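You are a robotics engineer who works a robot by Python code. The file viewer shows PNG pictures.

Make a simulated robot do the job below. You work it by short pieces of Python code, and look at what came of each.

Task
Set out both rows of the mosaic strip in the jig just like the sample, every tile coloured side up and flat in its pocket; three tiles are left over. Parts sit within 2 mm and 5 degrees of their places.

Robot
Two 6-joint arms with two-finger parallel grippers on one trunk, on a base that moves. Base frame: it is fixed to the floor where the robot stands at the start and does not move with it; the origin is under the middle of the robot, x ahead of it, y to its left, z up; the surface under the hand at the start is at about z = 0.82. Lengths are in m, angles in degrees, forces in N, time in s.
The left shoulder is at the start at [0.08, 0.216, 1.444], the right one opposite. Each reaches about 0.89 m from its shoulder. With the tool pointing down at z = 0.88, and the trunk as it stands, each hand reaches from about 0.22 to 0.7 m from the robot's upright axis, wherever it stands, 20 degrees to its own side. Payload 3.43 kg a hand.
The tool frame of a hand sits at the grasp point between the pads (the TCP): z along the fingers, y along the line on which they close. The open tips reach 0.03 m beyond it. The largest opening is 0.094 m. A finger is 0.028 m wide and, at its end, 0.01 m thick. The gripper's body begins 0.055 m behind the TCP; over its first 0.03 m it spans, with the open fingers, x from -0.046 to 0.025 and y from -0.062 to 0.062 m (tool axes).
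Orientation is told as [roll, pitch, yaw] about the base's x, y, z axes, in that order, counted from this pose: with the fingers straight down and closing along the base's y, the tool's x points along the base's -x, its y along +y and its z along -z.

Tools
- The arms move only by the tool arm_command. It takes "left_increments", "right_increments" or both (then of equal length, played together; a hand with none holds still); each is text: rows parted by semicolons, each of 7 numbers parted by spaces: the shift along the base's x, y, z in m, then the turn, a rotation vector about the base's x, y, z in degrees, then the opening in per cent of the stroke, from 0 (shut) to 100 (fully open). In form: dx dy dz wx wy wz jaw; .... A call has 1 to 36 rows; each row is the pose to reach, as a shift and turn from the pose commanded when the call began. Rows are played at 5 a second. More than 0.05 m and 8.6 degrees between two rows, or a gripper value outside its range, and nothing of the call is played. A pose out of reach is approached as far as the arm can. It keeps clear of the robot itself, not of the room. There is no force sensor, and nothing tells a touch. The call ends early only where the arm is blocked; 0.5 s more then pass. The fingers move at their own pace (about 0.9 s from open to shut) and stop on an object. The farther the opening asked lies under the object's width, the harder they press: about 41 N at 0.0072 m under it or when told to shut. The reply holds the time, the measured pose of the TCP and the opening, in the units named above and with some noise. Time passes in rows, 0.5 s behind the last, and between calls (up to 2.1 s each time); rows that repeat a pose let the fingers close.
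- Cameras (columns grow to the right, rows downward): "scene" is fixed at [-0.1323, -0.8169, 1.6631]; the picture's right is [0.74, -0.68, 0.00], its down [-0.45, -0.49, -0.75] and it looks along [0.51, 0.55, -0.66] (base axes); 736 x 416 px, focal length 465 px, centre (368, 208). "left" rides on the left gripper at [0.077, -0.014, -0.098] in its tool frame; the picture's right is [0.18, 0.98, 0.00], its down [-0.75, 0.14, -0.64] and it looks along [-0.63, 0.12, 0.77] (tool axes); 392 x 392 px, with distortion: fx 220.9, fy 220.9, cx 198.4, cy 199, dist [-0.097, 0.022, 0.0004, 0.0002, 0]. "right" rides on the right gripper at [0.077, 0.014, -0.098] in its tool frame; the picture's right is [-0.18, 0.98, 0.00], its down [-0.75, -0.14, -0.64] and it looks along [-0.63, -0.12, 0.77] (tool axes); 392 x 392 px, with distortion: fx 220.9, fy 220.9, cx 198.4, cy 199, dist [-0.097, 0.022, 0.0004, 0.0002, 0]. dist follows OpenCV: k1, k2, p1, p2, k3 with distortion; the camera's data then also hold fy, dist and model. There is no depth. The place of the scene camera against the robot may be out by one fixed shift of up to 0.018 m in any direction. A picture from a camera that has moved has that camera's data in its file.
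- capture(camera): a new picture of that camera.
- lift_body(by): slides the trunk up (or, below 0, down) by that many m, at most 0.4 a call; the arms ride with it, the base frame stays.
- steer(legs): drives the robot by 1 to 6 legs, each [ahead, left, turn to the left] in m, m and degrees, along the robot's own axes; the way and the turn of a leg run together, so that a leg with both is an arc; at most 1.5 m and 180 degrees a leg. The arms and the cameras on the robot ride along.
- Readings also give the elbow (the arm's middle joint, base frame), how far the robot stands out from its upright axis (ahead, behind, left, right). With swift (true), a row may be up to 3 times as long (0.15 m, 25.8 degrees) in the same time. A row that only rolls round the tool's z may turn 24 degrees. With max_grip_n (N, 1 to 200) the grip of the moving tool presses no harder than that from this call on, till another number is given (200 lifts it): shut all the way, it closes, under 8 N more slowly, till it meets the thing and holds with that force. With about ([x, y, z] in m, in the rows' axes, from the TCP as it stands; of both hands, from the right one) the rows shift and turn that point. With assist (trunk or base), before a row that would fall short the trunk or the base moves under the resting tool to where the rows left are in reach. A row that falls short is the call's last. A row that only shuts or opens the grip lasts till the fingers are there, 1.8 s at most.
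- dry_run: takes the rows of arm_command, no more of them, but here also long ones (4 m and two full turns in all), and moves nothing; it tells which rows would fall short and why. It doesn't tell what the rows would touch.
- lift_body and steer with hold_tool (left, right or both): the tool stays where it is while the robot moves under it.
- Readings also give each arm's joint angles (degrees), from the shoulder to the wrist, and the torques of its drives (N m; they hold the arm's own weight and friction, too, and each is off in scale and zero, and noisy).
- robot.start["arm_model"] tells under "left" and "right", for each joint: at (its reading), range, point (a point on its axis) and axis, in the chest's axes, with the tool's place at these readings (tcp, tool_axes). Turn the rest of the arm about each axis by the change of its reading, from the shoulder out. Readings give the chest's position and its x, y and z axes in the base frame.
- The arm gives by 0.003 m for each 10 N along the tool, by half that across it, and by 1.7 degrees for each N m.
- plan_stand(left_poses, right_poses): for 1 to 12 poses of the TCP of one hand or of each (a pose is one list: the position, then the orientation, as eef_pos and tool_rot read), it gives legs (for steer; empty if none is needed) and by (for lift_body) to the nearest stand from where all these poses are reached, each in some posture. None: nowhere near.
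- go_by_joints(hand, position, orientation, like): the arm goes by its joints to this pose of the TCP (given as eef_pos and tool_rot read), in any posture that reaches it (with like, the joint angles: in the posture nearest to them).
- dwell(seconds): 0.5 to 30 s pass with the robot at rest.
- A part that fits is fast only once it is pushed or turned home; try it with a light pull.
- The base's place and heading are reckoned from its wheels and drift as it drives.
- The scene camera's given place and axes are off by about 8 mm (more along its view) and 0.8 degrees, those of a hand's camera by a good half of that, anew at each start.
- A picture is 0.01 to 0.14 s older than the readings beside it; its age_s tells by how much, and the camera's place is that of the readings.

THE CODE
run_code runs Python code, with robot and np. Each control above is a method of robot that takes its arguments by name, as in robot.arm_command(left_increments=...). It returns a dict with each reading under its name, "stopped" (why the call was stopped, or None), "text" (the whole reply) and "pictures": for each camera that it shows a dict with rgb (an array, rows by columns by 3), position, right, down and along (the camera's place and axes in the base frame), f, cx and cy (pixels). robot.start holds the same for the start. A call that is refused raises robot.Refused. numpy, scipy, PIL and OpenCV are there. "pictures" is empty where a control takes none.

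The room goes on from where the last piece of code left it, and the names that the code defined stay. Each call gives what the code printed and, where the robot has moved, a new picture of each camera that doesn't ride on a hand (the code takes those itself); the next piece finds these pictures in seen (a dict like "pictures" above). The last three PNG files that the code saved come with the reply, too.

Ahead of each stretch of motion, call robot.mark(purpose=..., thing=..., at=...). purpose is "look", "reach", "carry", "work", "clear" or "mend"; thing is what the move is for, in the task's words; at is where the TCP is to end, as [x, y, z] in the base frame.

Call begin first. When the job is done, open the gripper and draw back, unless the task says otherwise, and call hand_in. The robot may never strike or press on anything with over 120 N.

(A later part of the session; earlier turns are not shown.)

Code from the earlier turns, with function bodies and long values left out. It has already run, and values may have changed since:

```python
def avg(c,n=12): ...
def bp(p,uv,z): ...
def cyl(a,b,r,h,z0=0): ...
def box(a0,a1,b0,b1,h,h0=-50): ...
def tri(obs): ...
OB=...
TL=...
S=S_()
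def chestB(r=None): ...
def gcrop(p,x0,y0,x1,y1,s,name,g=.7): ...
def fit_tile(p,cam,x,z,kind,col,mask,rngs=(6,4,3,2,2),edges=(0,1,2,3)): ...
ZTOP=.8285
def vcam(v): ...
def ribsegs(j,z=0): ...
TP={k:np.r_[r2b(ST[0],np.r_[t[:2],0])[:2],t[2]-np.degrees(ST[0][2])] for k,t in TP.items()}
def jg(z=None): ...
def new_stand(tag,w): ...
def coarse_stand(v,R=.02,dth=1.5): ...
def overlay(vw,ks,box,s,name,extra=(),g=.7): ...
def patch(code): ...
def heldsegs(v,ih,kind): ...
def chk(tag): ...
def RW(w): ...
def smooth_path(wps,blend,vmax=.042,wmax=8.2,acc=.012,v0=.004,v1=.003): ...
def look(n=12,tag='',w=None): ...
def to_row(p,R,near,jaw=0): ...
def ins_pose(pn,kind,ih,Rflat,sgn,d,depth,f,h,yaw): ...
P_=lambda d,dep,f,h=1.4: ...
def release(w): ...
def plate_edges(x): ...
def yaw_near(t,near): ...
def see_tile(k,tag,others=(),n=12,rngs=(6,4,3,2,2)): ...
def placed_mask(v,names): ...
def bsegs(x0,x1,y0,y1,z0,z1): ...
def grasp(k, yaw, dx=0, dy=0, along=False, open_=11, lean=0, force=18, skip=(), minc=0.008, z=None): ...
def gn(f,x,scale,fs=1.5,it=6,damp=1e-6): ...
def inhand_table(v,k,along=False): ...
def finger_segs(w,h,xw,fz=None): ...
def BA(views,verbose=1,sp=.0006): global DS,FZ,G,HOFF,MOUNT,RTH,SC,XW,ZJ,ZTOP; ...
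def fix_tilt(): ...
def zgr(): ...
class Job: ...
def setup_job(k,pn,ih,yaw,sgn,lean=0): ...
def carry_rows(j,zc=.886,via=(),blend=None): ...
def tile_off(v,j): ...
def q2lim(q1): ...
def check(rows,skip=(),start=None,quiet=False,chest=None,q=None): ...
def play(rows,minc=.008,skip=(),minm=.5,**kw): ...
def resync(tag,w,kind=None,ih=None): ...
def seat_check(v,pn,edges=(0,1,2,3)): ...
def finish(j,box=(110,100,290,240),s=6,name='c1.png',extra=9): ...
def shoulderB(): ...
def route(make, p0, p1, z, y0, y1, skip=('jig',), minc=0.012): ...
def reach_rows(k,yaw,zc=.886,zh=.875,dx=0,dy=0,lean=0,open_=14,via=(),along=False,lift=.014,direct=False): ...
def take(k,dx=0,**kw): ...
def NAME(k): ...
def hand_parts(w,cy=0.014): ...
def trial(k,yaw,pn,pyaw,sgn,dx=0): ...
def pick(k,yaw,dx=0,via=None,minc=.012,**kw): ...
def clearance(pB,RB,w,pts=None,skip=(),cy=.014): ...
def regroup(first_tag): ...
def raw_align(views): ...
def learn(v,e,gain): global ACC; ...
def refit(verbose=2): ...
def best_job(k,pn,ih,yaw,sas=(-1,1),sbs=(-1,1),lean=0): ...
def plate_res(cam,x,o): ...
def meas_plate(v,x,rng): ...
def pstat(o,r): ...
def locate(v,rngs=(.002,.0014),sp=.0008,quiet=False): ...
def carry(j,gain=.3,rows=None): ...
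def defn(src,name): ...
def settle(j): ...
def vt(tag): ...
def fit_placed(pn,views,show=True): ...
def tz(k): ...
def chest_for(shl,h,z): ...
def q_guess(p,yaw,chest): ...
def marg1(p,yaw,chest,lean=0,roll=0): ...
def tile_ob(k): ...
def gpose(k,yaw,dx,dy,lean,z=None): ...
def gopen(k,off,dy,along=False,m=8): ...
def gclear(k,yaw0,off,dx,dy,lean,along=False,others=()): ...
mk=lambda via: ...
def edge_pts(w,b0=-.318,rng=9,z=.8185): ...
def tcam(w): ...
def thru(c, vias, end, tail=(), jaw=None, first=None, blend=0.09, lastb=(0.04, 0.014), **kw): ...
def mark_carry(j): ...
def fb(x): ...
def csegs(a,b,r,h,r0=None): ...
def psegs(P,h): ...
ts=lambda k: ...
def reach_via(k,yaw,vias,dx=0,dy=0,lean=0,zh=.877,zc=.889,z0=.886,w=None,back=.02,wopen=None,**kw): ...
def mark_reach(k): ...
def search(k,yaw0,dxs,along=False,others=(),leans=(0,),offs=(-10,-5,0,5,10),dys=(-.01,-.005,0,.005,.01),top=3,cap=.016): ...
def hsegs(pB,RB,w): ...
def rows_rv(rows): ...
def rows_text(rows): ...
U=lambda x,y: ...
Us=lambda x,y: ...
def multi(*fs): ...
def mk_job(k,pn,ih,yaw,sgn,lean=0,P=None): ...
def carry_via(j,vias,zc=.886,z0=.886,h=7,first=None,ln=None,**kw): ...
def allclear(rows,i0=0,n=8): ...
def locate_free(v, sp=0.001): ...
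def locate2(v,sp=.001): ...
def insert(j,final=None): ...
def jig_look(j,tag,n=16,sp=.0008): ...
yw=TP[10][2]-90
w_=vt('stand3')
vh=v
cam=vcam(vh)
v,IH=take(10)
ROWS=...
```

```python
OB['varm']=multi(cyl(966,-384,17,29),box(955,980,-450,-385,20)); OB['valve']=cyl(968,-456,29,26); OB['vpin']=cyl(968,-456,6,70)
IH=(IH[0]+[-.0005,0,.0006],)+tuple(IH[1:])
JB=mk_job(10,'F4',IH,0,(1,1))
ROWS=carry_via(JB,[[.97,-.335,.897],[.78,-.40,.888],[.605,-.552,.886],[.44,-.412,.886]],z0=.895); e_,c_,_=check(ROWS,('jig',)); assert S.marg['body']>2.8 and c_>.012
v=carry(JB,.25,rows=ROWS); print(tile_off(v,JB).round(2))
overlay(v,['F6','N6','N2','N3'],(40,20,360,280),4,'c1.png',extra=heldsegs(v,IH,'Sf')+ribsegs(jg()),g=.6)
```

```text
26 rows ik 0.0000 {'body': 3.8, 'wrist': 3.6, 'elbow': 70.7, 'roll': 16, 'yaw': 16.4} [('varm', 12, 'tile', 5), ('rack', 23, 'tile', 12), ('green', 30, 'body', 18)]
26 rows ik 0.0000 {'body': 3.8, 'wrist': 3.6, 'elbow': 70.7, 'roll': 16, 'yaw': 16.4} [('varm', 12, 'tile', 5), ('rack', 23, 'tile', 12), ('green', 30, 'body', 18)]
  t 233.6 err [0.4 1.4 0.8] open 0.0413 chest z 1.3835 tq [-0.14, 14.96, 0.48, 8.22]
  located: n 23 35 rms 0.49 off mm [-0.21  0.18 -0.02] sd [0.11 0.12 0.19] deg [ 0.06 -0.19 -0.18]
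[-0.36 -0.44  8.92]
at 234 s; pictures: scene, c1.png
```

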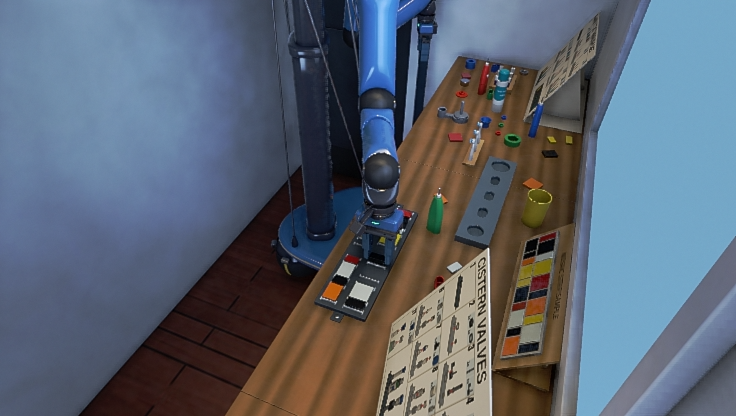

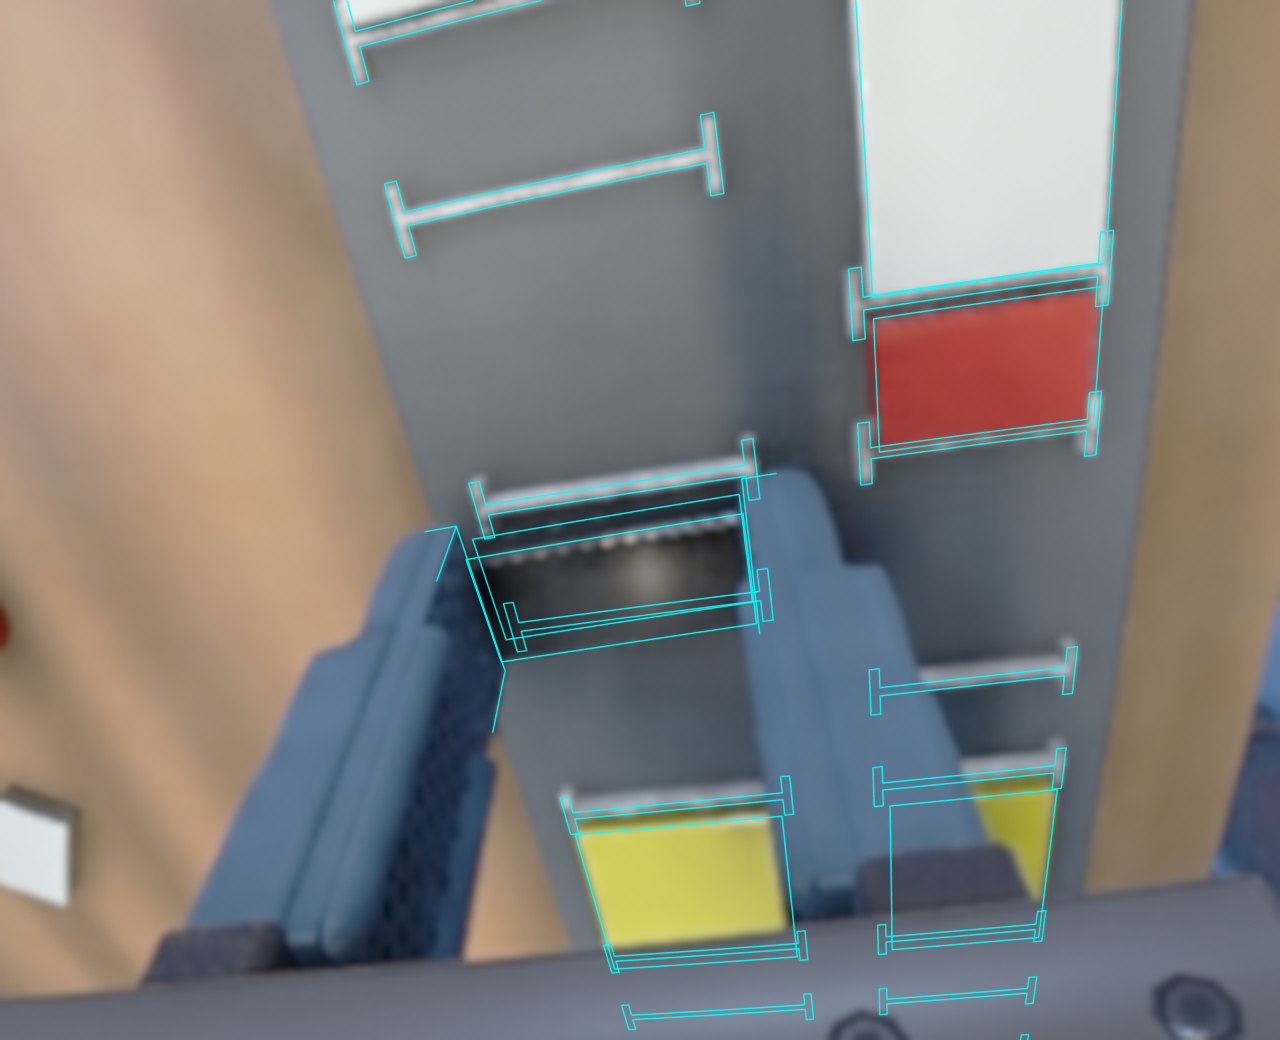

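```python
v=settle(JB)
v=finish(JB,(100,90,290,260),6,extra=8)
yw=TP[8][2]-90; search(8,yw,(-.004,0,.004),top=2)
for vs in([[.44,-.413,.886],[.605,-.55,.886],[.76,-.445,.886]],[[.44,-.413,.886],[.605,-.552,.886],[.74,-.45,.886]]):
    ROWS=reach_via(8,yw,vs,zh=.875,zc=.884,z0=.884); check(ROWS,('jig',)); allclear(ROWS)
```

```text
9 rows ik 0.0000 {'body': 30.9, 'wrist': 17.3, 'elbow': 62.1, 'roll': 15, 'yaw': 16.3} [('rtube', 102, 'finger', 8), ('block', 111, 'wrist', 6), ('board1', 117, 'wrist', 8)]
  t 235.5 err [0.7 1.7 1.6] open 0.0413 chest z 1.3835 tq [0.69, 17.22, -0.11, 7.35]
  located: n 17 31 rms 0.46 off mm [ 0.18 -0.01  0.69] sd [0.12 0.12 0.18] deg [ 0.13 -0.27 -0.23]
  tile rel pocket (a,b, underside vs rib top) mm [ 0.34  0.03 -3.31] aimed depth 4.0
  release t 236.4 None 0.0489
  located: n 24 32 rms 0.49 off mm [ 0.   -0.15  0.11] sd [0.09 0.1  0.17] deg [ 0.14 -0.25 -0.23]
  seat: edge residual px (model outside +) {'+a': (1.28, 3), '+b': (-0.42, 1)}
  T8 yaw0 -66 off 0 dx 0 dy 0 lean 0 [('heads', 'back', 19), ('heads', 'body', 21), ('rack', 'finger', 25)]
  T8 yaw0 -66 off 0 dx -4 dy 0 lean 0 [('heads', 'back', 22), ('heads', 'body', 25), ('rack', 'finger', 29)]
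19 rows ik 0.0000 {'body': 4.0, 'wrist': 5.4, 'elbow': 63.1, 'roll': 16, 'yaw': 16.5} [('block', 27, 'finger', 10), ('rack', 28, 'finger', 14), ('heads', 30, 'finger', 18)]
    [('block', 27, 'finger', 10), ('rack', 28, 'finger', 14), ('heads', 30, 'finger', 18), ('green', 30, 'body', 5), ('greenpin', 43, 'body', 5), ('valve', 49, 'finger', 18), ('varm', 67, 'finger', 18), ('vpin', 68, 'finger', 18)]
19 rows ik 0.0000 {'body': 4.1, 'wrist': 5.4, 'elbow': 63.1, 'roll': 16, 'yaw': 16.5} [('block', 25, 'finger', 10), ('rack', 29, 'finger', 18), ('heads', 30, 'finger', 18)]
    [('block', 25, 'finger', 10), ('rack', 29, 'finger', 18), ('heads', 30, 'finger', 18), ('green', 30, 'body', 5), ('greenpin', 43, 'body', 5), ('valve', 49, 'finger', 18), ('varm', 67, 'finger', 18), ('vpin', 68, 'finger', 18)]
at 236 s; pictures: scene, c1.png
```

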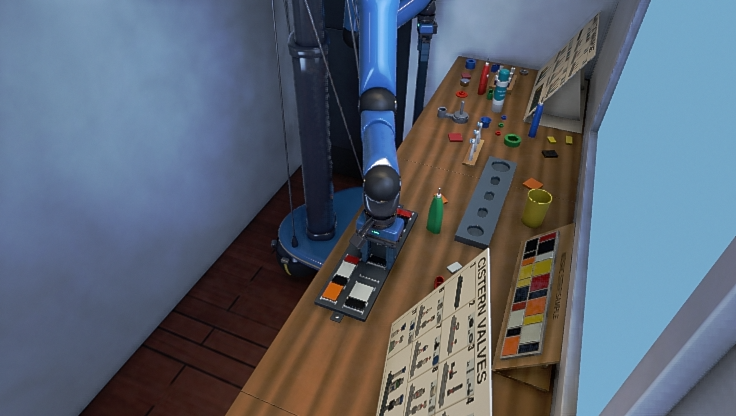

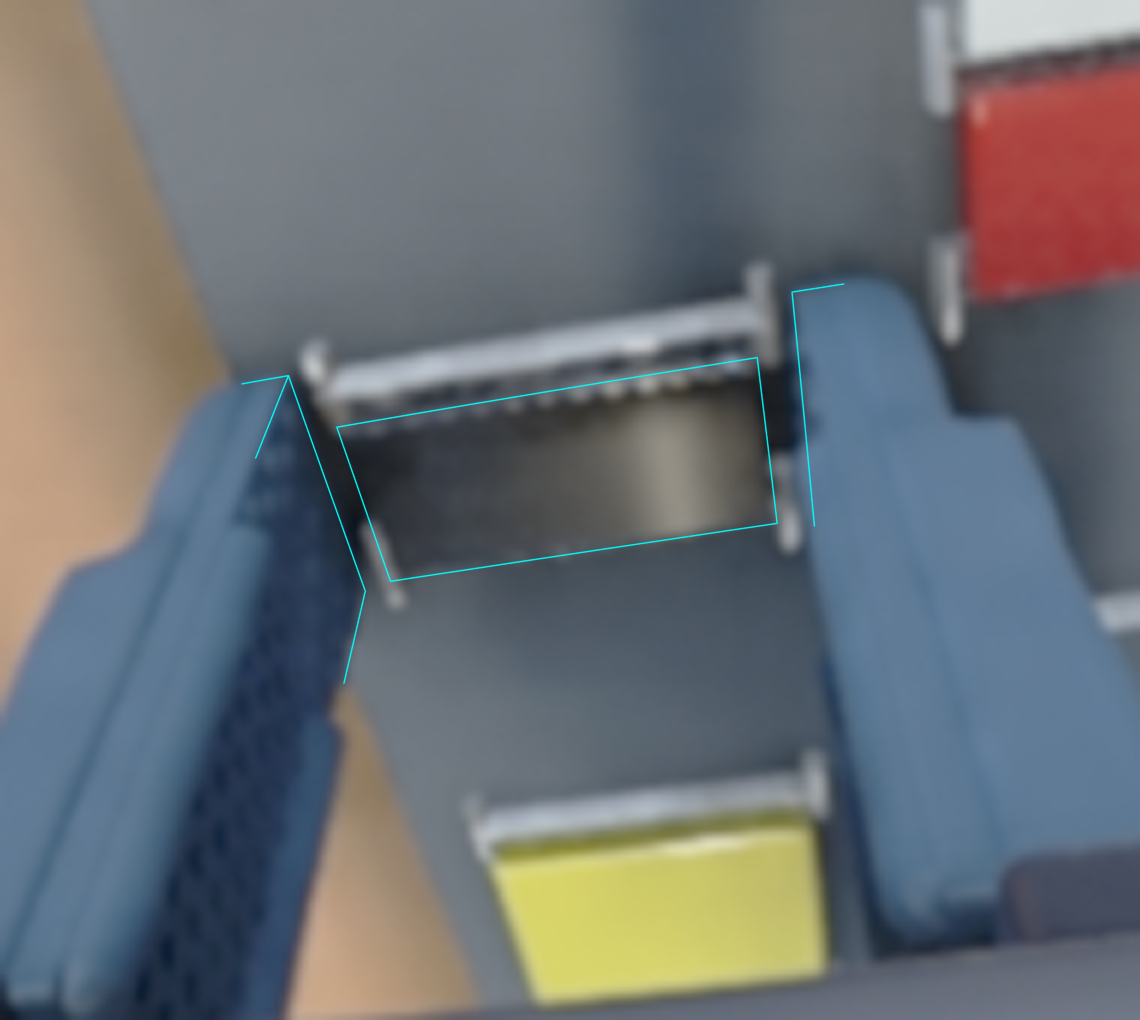

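```python
ROWS=reach_via(8,yw,[[.44,-.413,.886],[.605,-.55,.886],[.755,-.447,.886]],zh=.875,zc=.884,z0=.884)
mark_reach(8); play(ROWS,skip=('jig',),minc=.014)
v=see_tile(8,'hover8',n=12); vh=v
overlay(v,[8],(0,0,392,290),3,'c1.png',extra=bsegs(.732,.858,-.552,-.53,.8196,.898))
```

```text
19 rows ik 0.0000 {'body': 4.0, 'wrist': 5.4, 'elbow': 63.1, 'roll': 16, 'yaw': 16.5} [('block', 27, 'finger', 10), ('rack', 28, 'finger', 14), ('heads', 30, 'finger', 18)]
  t 240.5 err [-0.9 -0.5  0.5] open 0.0541 chest z 1.3835 tq [-0.45, 4.98, 0.55, 7.67]
  tile 8 ('red', 'Bf') moved mm [-0.1  2.2] deg 0.0 n 45 rms 0.30
at 241 s; pictures: scene, c1.png
```

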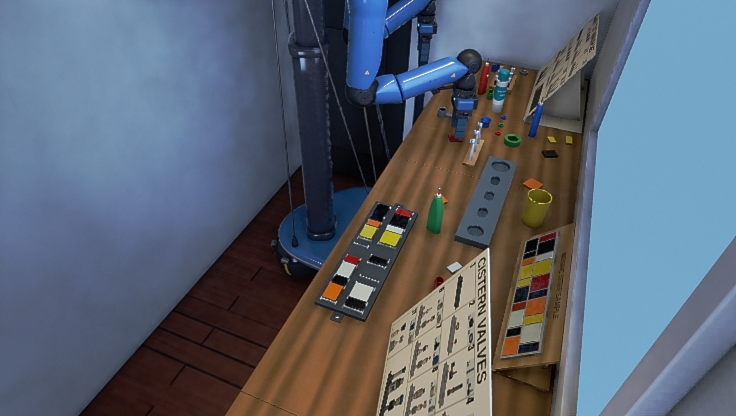

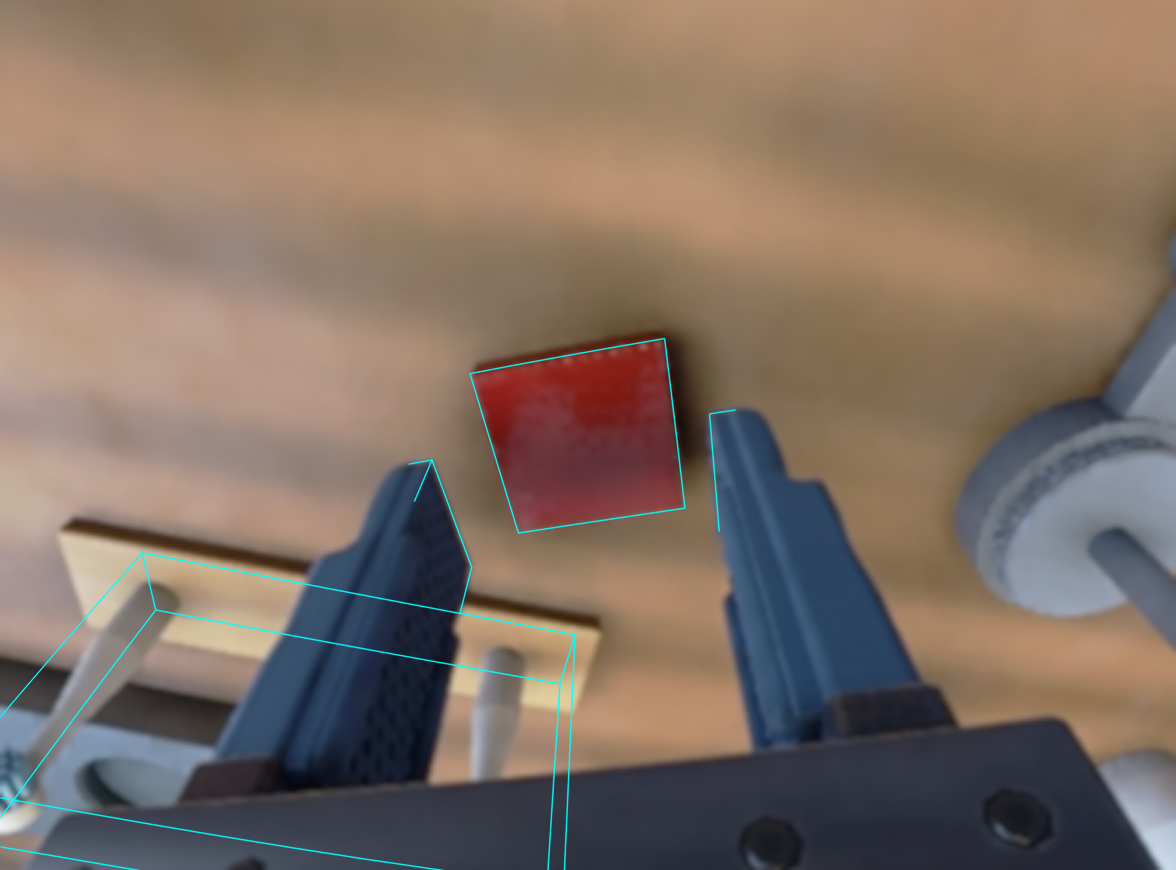

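```python
TP[8][1]-=.001
v,IH=take(8)
JB=mk_job(8,'F5',IH,0,(1,1))
ROWS=carry_via(JB,[[.755,-.445,.886],[.605,-.55,.886],[.44,-.412,.886]],z0=.884); e_,c_,_=check(ROWS,('jig',)); assert S.marg['body']>2.8 and c_>.015
v=carry(JB,.25,rows=ROWS); print(tile_off(v,JB).round(2))
overlay(v,['F6','F4','N6','N2','N3'],(40,20,360,280),4,'c1.png',extra=heldsegs(v,IH,'Bf')+ribsegs(jg()),g=.6)
```

```text
3 rows ik 0.0000 {'body': 32.5, 'wrist': 8.4, 'elbow': 103.6, 'roll': 162, 'yaw': 96.9} [('heads', 20, 'back', 2), ('rack', 26, 'finger', 2)]
  t 241.9 err [ 0.7  1.6 -0.5] open 0.053 chest z 1.3835 tq [0.29, 5.01, 0.94, 7.87]
  grip t 243.0 stop None open 0.041 err [ 0.7  1.6 -0.2]
  in hand [-1.15  0.   27.  ] (0.71, 27, 0.24, [0.1, 0.04, 0.21])
19 rows ik 0.0001 {'body': 3.9, 'wrist': 5.4, 'elbow': 75.2, 'roll': 17, 'yaw': 17.5} [('rack', 20, 'tile', 5), ('heads', 24, 'back', 0), ('green', 32, 'body', 12)]
19 rows ik 0.0001 {'body': 3.9, 'wrist': 5.4, 'elbow': 75.2, 'roll': 17, 'yaw': 17.5} [('rack', 20, 'tile', 5), ('heads', 24, 'back', 0), ('green', 32, 'body', 12)]
  t 247.2 err [-0.8  3.3  0.7] open 0.041 chest z 1.3835 tq [-0.28, 14.18, 0.24, 8.82]
  located: n 16 35 rms 0.44 off mm [-1.28  0.11 -0.02] sd [0.14 0.15 0.19] deg [ 0.16 -0.18 -0.27]
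[-1.85 -0.46  8.96]
at 247 s; pictures: scene, c1.png
```

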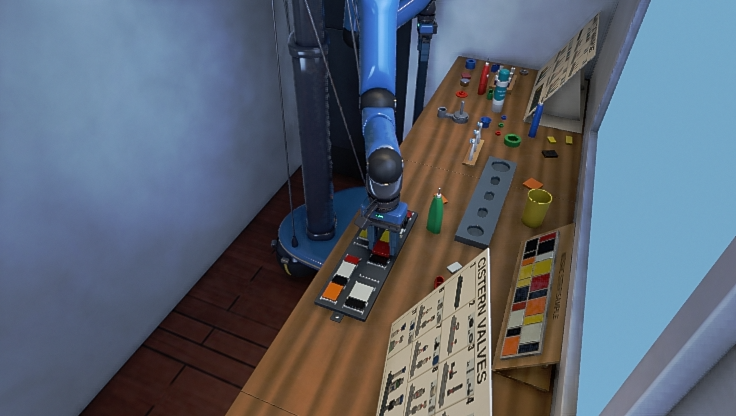

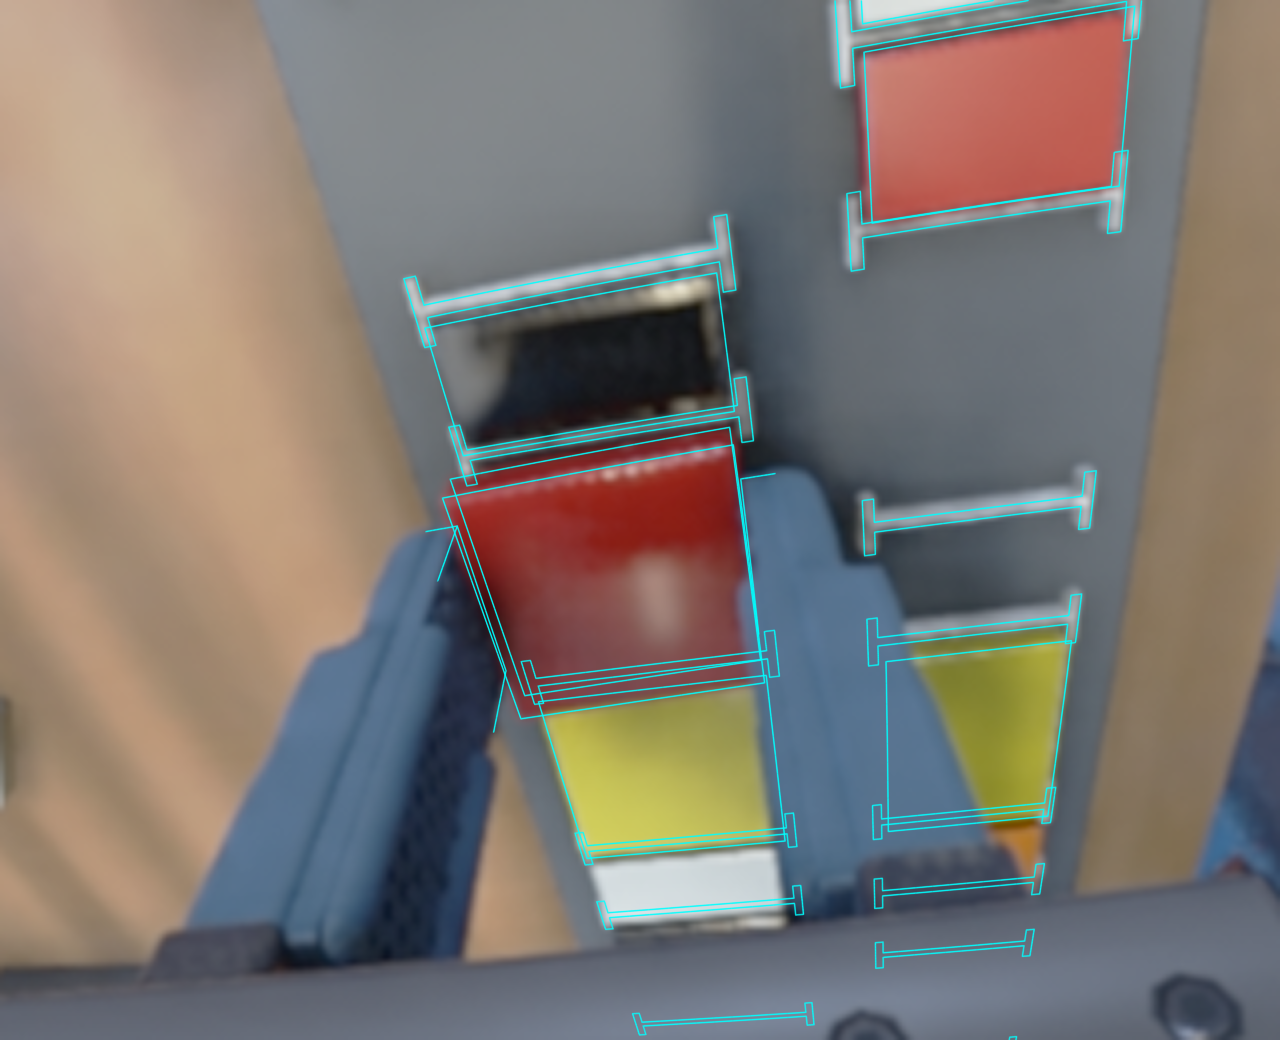

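```python
JB.corr=np.array([.00045,0,0])
v=settle(JB)
v=finish(JB,(100,60,290,250),6,extra=8)
for lns in((0,),(-6,-10)):
    search(12,TP[12][2]-90,(.004,.007,.010),others=(13,14),leans=lns,offs=(0,5,10),dys=(0,.005,.01,.015),top=3)
    search(12,TP[12][2]-90,(-.004,),others=(13,14),leans=lns,offs=(0,5,10),dys=(0,.005,.01,.015),top=1)
```

```text
9 rows ik 0.0000 {'body': 27.8, 'wrist': 14.7, 'elbow': 70.1, 'roll': 17, 'yaw': 17.3} [('block', 94, 'body', 6), ('green', 98, 'back', 4)]
  t 249.5 err [ 1.7 -0.2  1.2] open 0.041 chest z 1.3835 tq [-0.03, 15.64, 0.47, 7.18]
  located: n 14 33 rms 0.50 off mm [ 0.97 -0.59 -0.13] sd [0.26 0.18 0.18] deg [ 0.25 -0.06 -0.26]
  located2: n 38 33 rms 0.56 off [ 1.05 -0.47 -0.12] sd [0.1  0.11 0.16]
  tile rel pocket (a,b, underside vs rib top) mm [ 1.52 -0.39 -3.77] aimed depth 3.6
  release t 250.2 None 0.0493
  located: n 16 32 rms 0.58 off mm [ 0.84 -0.86 -0.15] sd [0.25 0.18 0.18] deg [ 0.24 -0.07 -0.31]
  seat: edge residual px (model outside +) {'-a': (0.83, 9), '-b': (0.76, 1), '+a': (-2.55, 9), '+b': (1.0, 1)}
  T12 yaw0 -65 off 5 dx 10 dy 10 lean 0 [('blue', 'body', 17), ('blue', 'cam', 17), ('T14', 'finger', 22)]
  T12 yaw0 -65 off 0 dx 4 dy 10 lean 0 [('blue', 'cam', 14), ('blue', 'body', 14), ('T14', 'finger', 17)]
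  T12 yaw0 -65 off 5 dx 10 dy 15 lean 0 [('blue', 'body', 18), ('T14', 'finger', 20), ('blue', 'cam', 22)]
  T12 yaw0 -65 off 0 dx -4 dy 0 lean 0 [('blue', 'body', 6), ('blue', 'cam', 12), ('bluepin', 'cam', 12)]
  T12 yaw0 -65 off 0 dx 4 dy 10 lean -6 [('T14', 'finger', 17), ('blue', 'cam', 18), ('bluepin', 'cam', 18)]
  T12 yaw0 -65 off 0 dx 7 dy 10 lean -6 [('blue', 'cam', 18), ('T14', 'finger', 18), ('bluepin', 'cam', 18)]
  T12 yaw0 -65 off 0 dx 10 dy 10 lean -6 [('blue', 'cam', 18), ('bluepin', 'cam', 18), ('T14', 'finger', 20)]
  T12 yaw0 -65 off 0 dx -4 dy 10 lean -6 [('blue', 'body', 16), ('T14', 'finger', 16), ('blue', 'cam', 17)]
at 250 s; pictures: scene, c1.png
```

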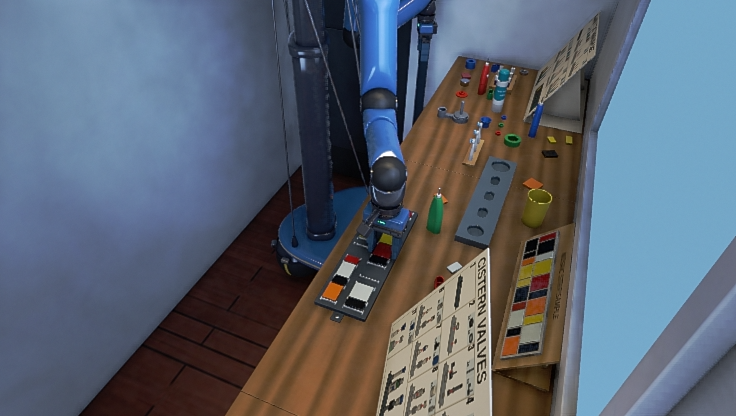

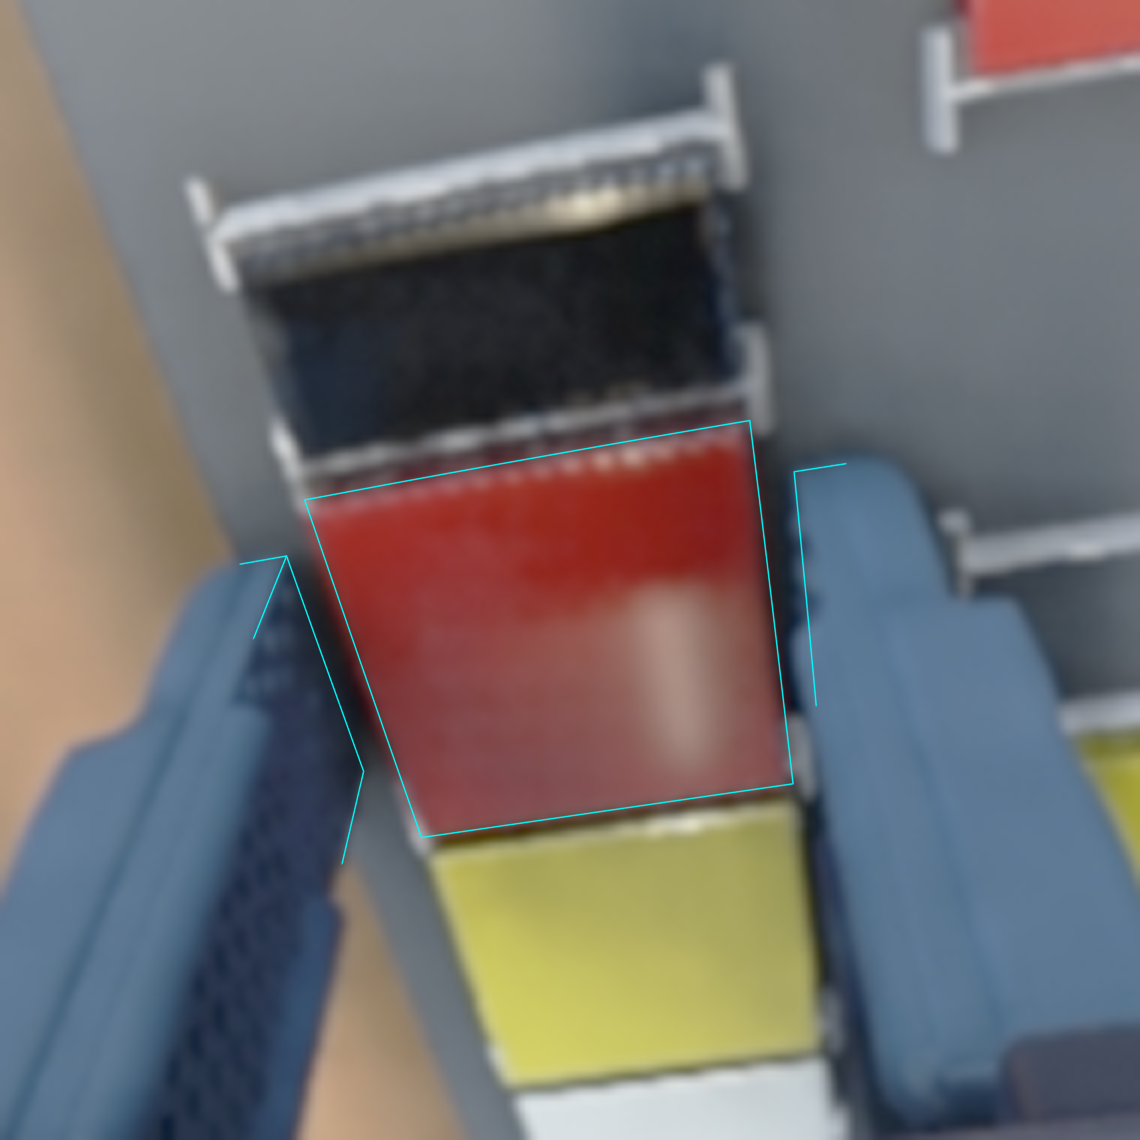

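```python
yw=TP[12][2]-90
for vs in([[.45,-.413,.887],[.62,-.62,.89],[.84,-.76,.888]],[[.45,-.413,.887],[.62,-.62,.89],[.86,-.772,.888]],[[.455,-.413,.887],[.66,-.68,.89],[.86,-.765,.888]]):
    ROWS=reach_via(12,yw,vs,dx=.005,dy=.012,w=60,zh=.877,zc=.885,z0=.885); check(ROWS,('jig',)); allclear(ROWS)
S_cmd=S.cmd.copy()
pg=gpose(12,yw,.005,.010,0); print(pg,marg1(pg,yw,chestB()))
pg=gpose(13,TP[13][2]-90,-.006,0,0); print(pg,np.linalg.norm(pg[:2]-shoulderB()[:2]))
```

```text
23 rows ik 0.0001 {'body': 5.4, 'wrist': 5.0, 'elbow': 29.3, 'roll': 17, 'yaw': 18.1} [('blue', 19, 'body', 21), ('block', 20, 'finger', 9), ('bluepin', 21, 'cam', 22)]
    [('blue', 19, 'body', 21), ('block', 20, 'finger', 9), ('bluepin', 21, 'cam', 22), ('green', 28, 'body', 6), ('jamb', 29, 'fore', 19), ('sill', 32, 'body', 20), ('board2', 37, 'body', 22), ('greenpin', 40, 'body', 6)]
23 rows ik 0.0001 {'body': 5.4, 'wrist': 5.0, 'elbow': 29.3, 'roll': 17, 'yaw': 18.1} [('block', 20, 'finger', 9), ('blue', 20, 'body', 21), ('bluepin', 21, 'cam', 22)]
    [('block', 20, 'finger', 9), ('blue', 20, 'body', 21), ('bluepin', 21, 'cam', 22), ('jamb', 22, 'fore', 19), ('sill', 25, 'body', 19), ('green', 27, 'body', 6), ('board2', 37, 'body', 22), ('greenpin', 40, 'body', 6)]
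23 rows ik 0.0001 {'body': 5.1, 'wrist': 5.0, 'elbow': 29.3, 'roll': 17, 'yaw': 18.1} [('blue', 19, 'body', 21), ('block', 20, 'finger', 9), ('bluepin', 21, 'cam', 22)]
    [('blue', 19, 'body', 21), ('block', 20, 'finger', 9), ('bluepin', 21, 'cam', 22), ('jamb', 27, 'fore', 19), ('green', 28, 'body', 6), ('sill', 30, 'body', 20), ('board2', 37, 'body', 22), ('greenpin', 41, 'body', 6)]
[ 0.95254 -0.7677   0.85308] (array([ -2.21383,  46.01395,   0.     ,  32.2745 ,  -0.00063, -78.29842,   0.89242]), np.float64(1.7214539482059074e-05), np.float64(20.274498465971682))
[ 0.97985 -0.80507  0.85308] 0.6356293453598318
at 250 s; pictures: none, as the robot has not moved
```

```python
ROWS=reach_via(12,yw,[[.45,-.411,.887],[.63,-.63,.89],[.845,-.762,.888]],dx=.005,dy=.012,w=60,zh=.877,zc=.885,z0=.885)
mark_reach(12); play(ROWS,skip=('jig',),minc=.015)
v=see_tile(12,'hover12',n=16); vh=v
sg=csegs(.974,-.695,.016,.088)+csegs(.974,-.695,.016,.044)+[np.array([[1.044,b_,.8196] for b_ in np.arange(-.86,-.66,.02)]),np.array([[a_,-.863,.8196] for a_ in np.arange(.85,1.05,.02)])]
overlay(v,[12,13,14],(0,0,392,290),3,'c1.png',extra=sg)
p=avg('scene',10); gcrop(p,490,30,650,200,6,'c2.png',.8)
```

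```text
23 rows ik 0.0001 {'body': 5.1, 'wrist': 5.0, 'elbow': 29.3, 'roll': 17, 'yaw': 18.1} [('blue', 19, 'body', 21), ('block', 20, 'finger', 9), ('bluepin', 21, 'cam', 22)]
  t 255.3 err [2.3 1.  0.7] open 0.0603 chest z 1.3835 tq [0.27, 20.96, 0.17, 7.46]
  tile 12 ('yellow', 'Sn') moved mm [-2.7  0.7] deg -1.2 n 44 rms 0.36
at 255 s; pictures: scene, c1.png, c2.png
```

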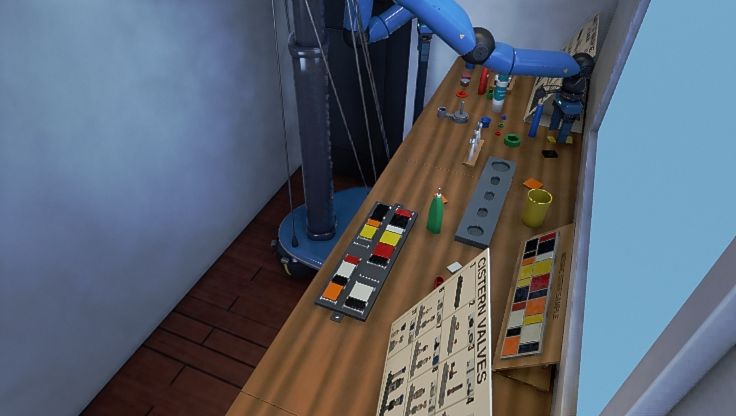

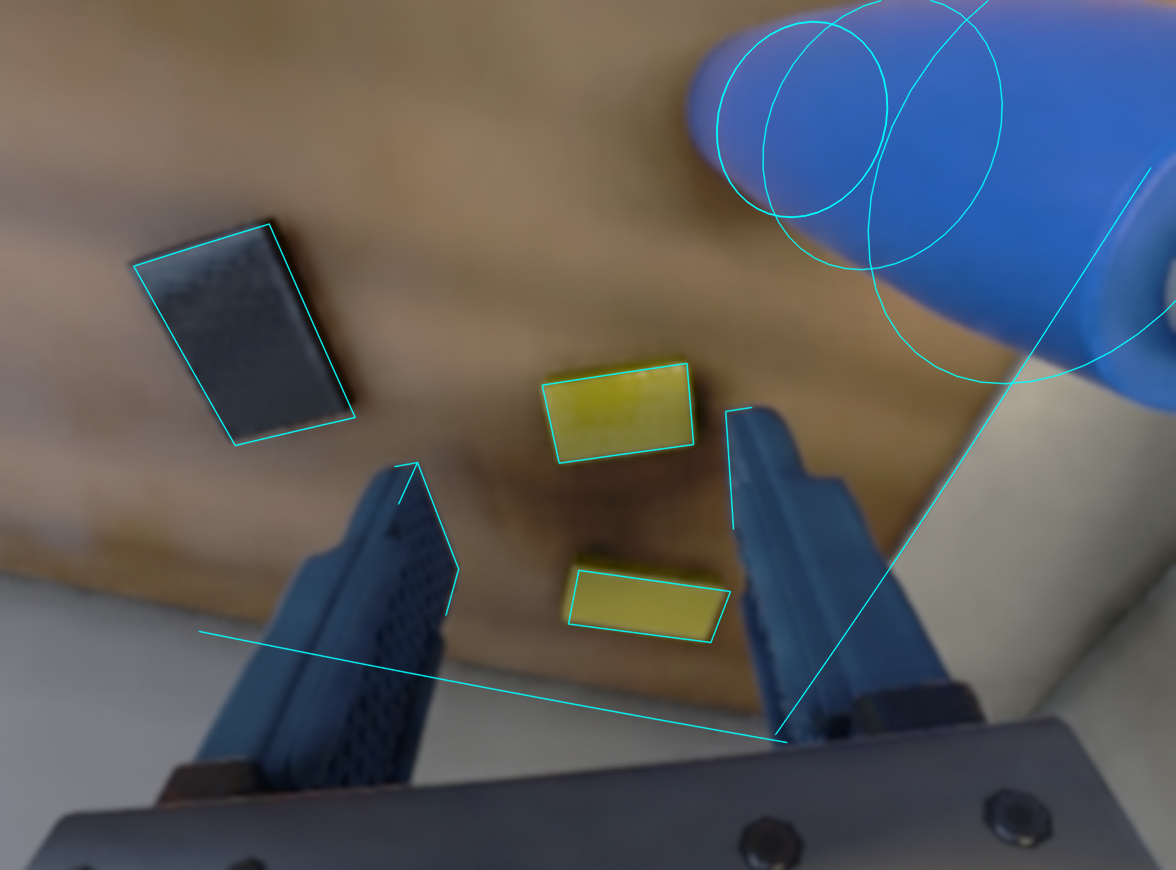

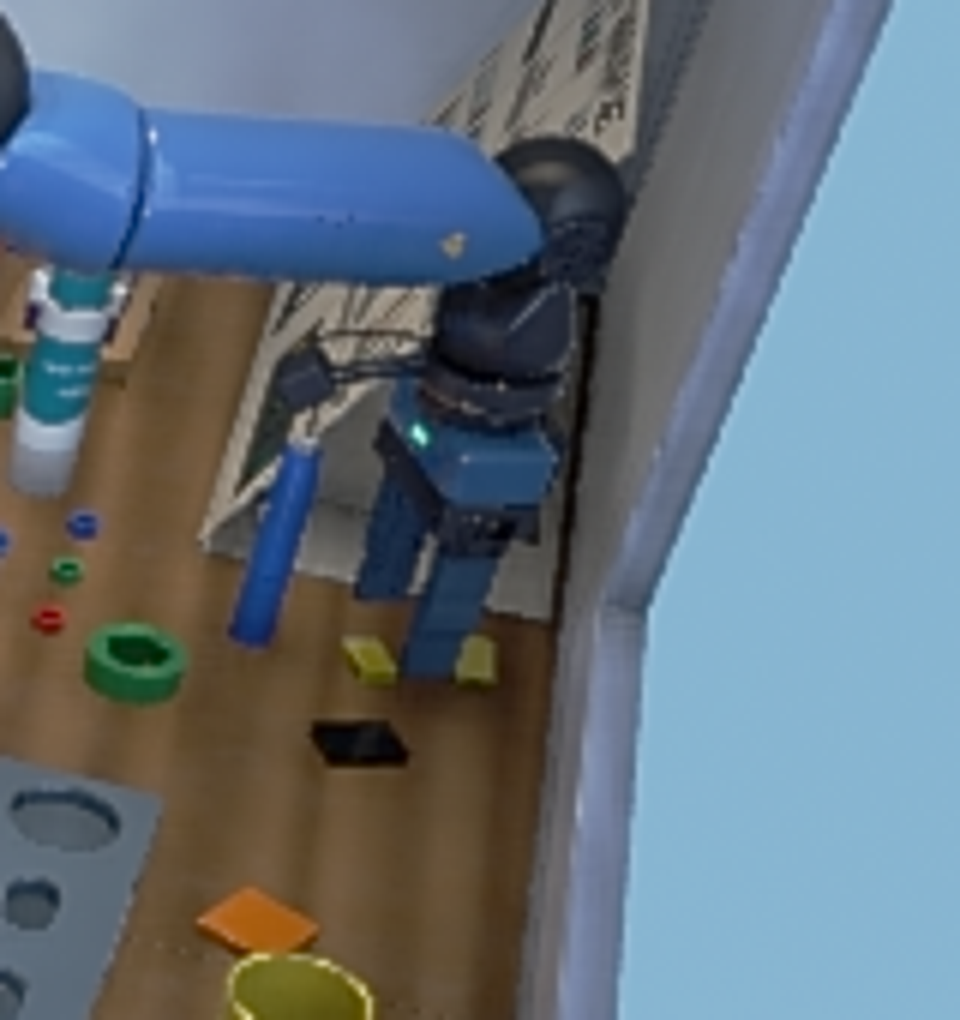

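```python
cam=vcam(vh)
for k in(13,14):
    x,obs,rms=fit_tile(vh,cam,TP[k]+[-.002,0,0],ZTOP,TL[k][1],TL[k][0],vh['mask'],(4,3,2,2)); print(k,TP[k],x,len(obs),rms); TP[k]=x
print('back edge',[bp(cam,U(*u),.8196).round(4) for u in((0,572),(250,622),(455,660),(750,715))])
print('board foot',[bp(cam,U(*u),.8216).round(4) for u in((1022,355),(890,555))],'gusset',bp(cam,U(1030,715),.8226).round(4),bp(cam,U(1176,580),.8226).round(4))
print('brush top',[bp(cam,U(1090,300),.8196+h).round(4) for h in(.108,.112)],[bp(cam,U(1163,290),.8196+h).round(4) for h in(.112,.117)],'base',bp(cam,U(690,105),.8196).round(4))
BL=(971.5,-694.5)
OB['blue']=multi(cyl(*BL,16,75),cyl(*BL,14,90),cyl(*BL,12.5,104),cyl(*BL,10,113),cyl(*BL,5.5,119)); OB['bluepin']=cyl(*BL,2.6,140)
print([(n,k,round(d*1e3)) for d,n,k in gclear(12,TP[12][2]-90,0,.005,.011,0,others=(13,14))[:6]])
v,IH=take(12,dx=.005,dy=.011,open_=30,minc=.011)
overlay(v,[13,14],(0,0,392,290),3,'c1.png',extra=heldsegs(v,IH,'Sn'),g=.7)
```

```text
13 [ 0.98042 -0.81105  5.52268] [ 0.97851 -0.81034  5.29438] 38 0.3311498980903166
14 [ 0.87436 -0.76264 27.01761] [ 0.87294 -0.76209 27.31468] 36 0.19626817080336412
back edge [array([ 0.79  , -0.855 ,  0.8196]), array([ 0.8669, -0.8544,  0.8196]), array([ 0.9307, -0.8531,  0.8196]), array([ 1.0311, -0.8527,  0.8196])]
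board foot [array([ 1.0408, -0.7203,  0.8216]), array([ 1.0403, -0.7788,  0.8216])] gusset [ 1.1251 -0.825   0.8226] [ 1.129  -0.7621  0.8226]
brush top [array([ 0.9664, -0.7003,  0.9276]), array([ 0.9633, -0.7001,  0.9316])] [array([ 0.9669, -0.6984,  0.9316]), array([ 0.9625, -0.6984,  0.9366])] base [ 0.9528 -0.6979  0.8196]
[('T14', 'finger', 14), ('blue', 'cam', 14), ('blue', 'body', 18), ('bluepin', 'cam', 19), ('blue', 'finger', 26), ('bluepin', 'body', 29)]
3 rows ik 0.0001 {'body': 88.7, 'wrist': 30.7, 'elbow': 22.2, 'roll': 170, 'yaw': 105.0} [('blue', 14, 'cam', 2), ('bluepin', 19, 'cam', 0)]
  t 256.9 err [ 1.4  1.5 -0.5] open 0.0622 chest z 1.3835 tq [0.34, 21.03, 0.32, 7.55]
  grip t 259.3 stop None open 0.0312 err [ 1.4  1.9 -0.3]
  in hand [ 4.25  0.   27.  ] (0.16, 27, 0.5, [-0.1, -0.36, -0.73])
at 259 s; pictures: scene, c1.png
```

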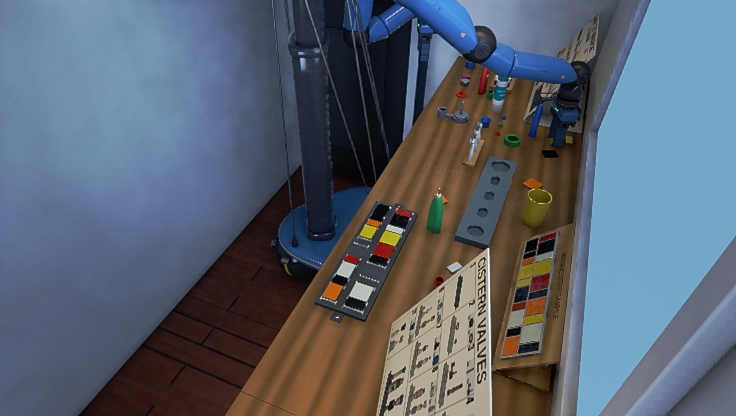

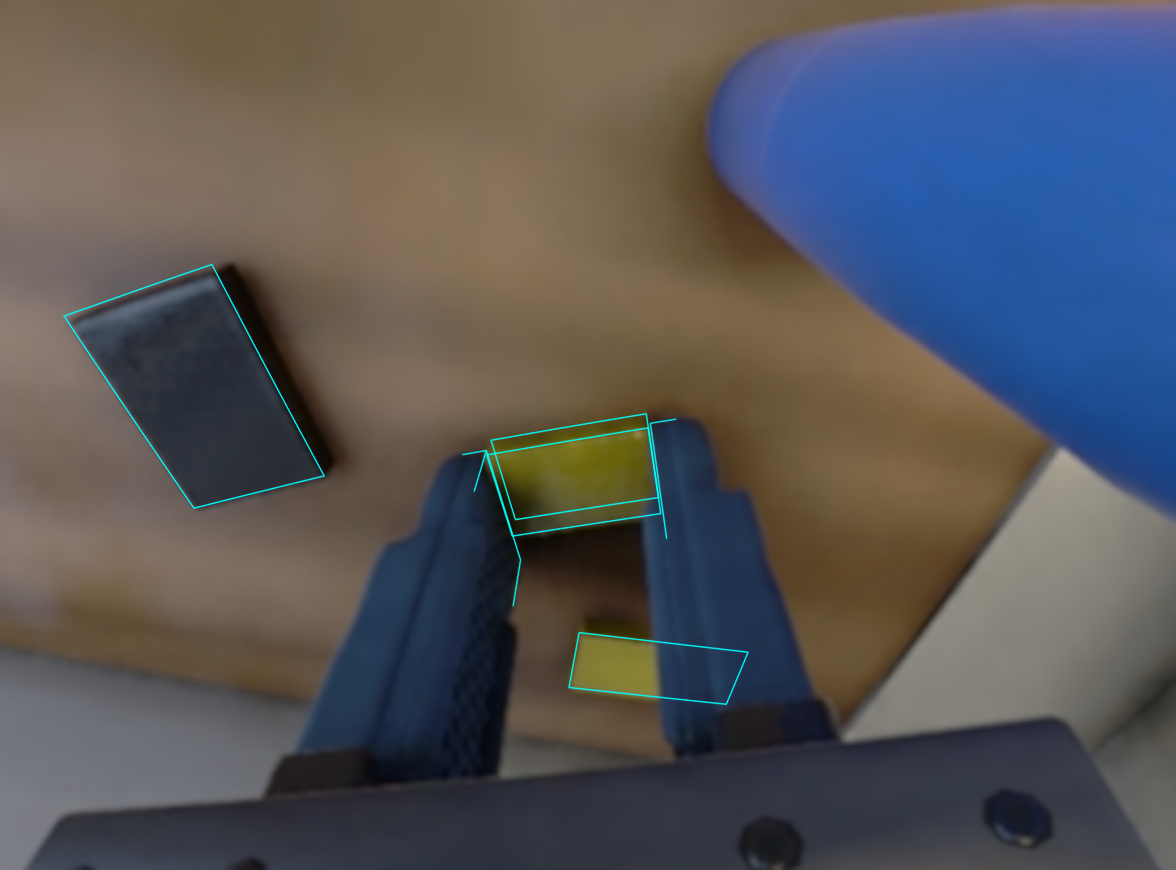

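```python
JB=best_job(12,'N5',IH,-180,sas=(1,))
ROWS=carry_via(JB,[[.845,-.76,.889],[.63,-.63,.892],[.47,-.408,.887]],z0=.884); e_,c_,_=check(ROWS,('jig',)); allclear(ROWS); assert S.marg['body']>2.8 and c_>.012
v=carry(JB,.25,rows=ROWS); print(tile_off(v,JB).round(2))
overlay(v,['F6','F5','F4','F7','N6','N7','N2','N3'],(40,20,360,280),4,'c1.png',extra=heldsegs(v,IH,'Sn')+ribsegs(jg()),g=.6)
```

```text
corner (1, -1) 11.6
23 rows ik 0.0001 {'body': 2.8, 'wrist': 4.7, 'elbow': 24.2, 'roll': 152, 'yaw': 14.4} [('blue', 17, 'cam', 0), ('block', 17, 'tile', 6), ('bluepin', 19, 'cam', 0)]
    [('blue', 17, 'cam', 0), ('block', 17, 'tile', 6), ('bluepin', 19, 'cam', 0), ('jamb', 31, 'back', 3), ('sill', 31, 'back', 3), ('board2', 39, 'body', 0), ('wall', 46, 'back', 0), ('green', 47, 'body', 17)]
Traceback (most recent call last):
  File "code161", line 2, in <module>
    ROWS=carry_via(JB,[[.845,-.76,.889],[.63,-.63,.892],[.47,-.408,.887]],z0=.884); e_,c_,_=check(ROWS,('jig',)); allclear(ROWS); assert S.marg['body']>2.8 and c_>.012
                                                                                                                                         ^^^^^^^^^^^^^^^^^^^^^^^^^^^^^^
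AssertionError
at 259 s; pictures: none, as the robot has not moved
```

```python
ROWS=carry_via(JB,[[.845,-.76,.889],[.63,-.63,.892],[.455,-.413,.887]],z0=.884); e_,c_,_=check(ROWS,('jig',)); allclear(ROWS); assert S.marg['body']>2.8 and c_>.012
v=carry(JB,.25,rows=ROWS); print(tile_off(v,JB).round(2))
overlay(v,['F6','F5','F4','F7','N6','N7','N2','N3'],(40,20,360,280),4,'c1.png',extra=heldsegs(v,IH,'Sn')+ribsegs(jg()),g=.6)
```

```text
23 rows ik 0.0001 {'body': 4.6, 'wrist': 4.8, 'elbow': 24.1, 'roll': 152, 'yaw': 14.4} [('block', 17, 'tile', 6), ('blue', 17, 'cam', 0), ('bluepin', 19, 'cam', 0)]
    [('block', 17, 'tile', 6), ('blue', 17, 'cam', 0), ('bluepin', 19, 'cam', 0), ('jamb', 31, 'back', 3), ('sill', 31, 'back', 3), ('green', 39, 'body', 17), ('board2', 39, 'body', 0), ('wall', 46, 'back', 0)]
23 rows ik 0.0001 {'body': 4.6, 'wrist': 4.8, 'elbow': 24.1, 'roll': 152, 'yaw': 14.4} [('block', 17, 'tile', 6), ('blue', 17, 'cam', 0), ('bluepin', 19, 'cam', 0)]
  t 264.3 err [-0.6  2.2 -0.7] open 0.0312 chest z 1.3835 tq [-0.2, 12.24, 0.06, 8.24]
  located: n 3 30 rms 0.27 off mm [ 0.    0.11 -0.99] sd [0.72 0.37 0.21] deg [-0.28  0.07  0.02]
  located2: n 19 30 rms 0.53 off [ 0.03  0.12 -0.92] sd [0.72 0.36 0.18]
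[-0.24  0.52  8.02]
at 264 s; pictures: scene, c1.png
```

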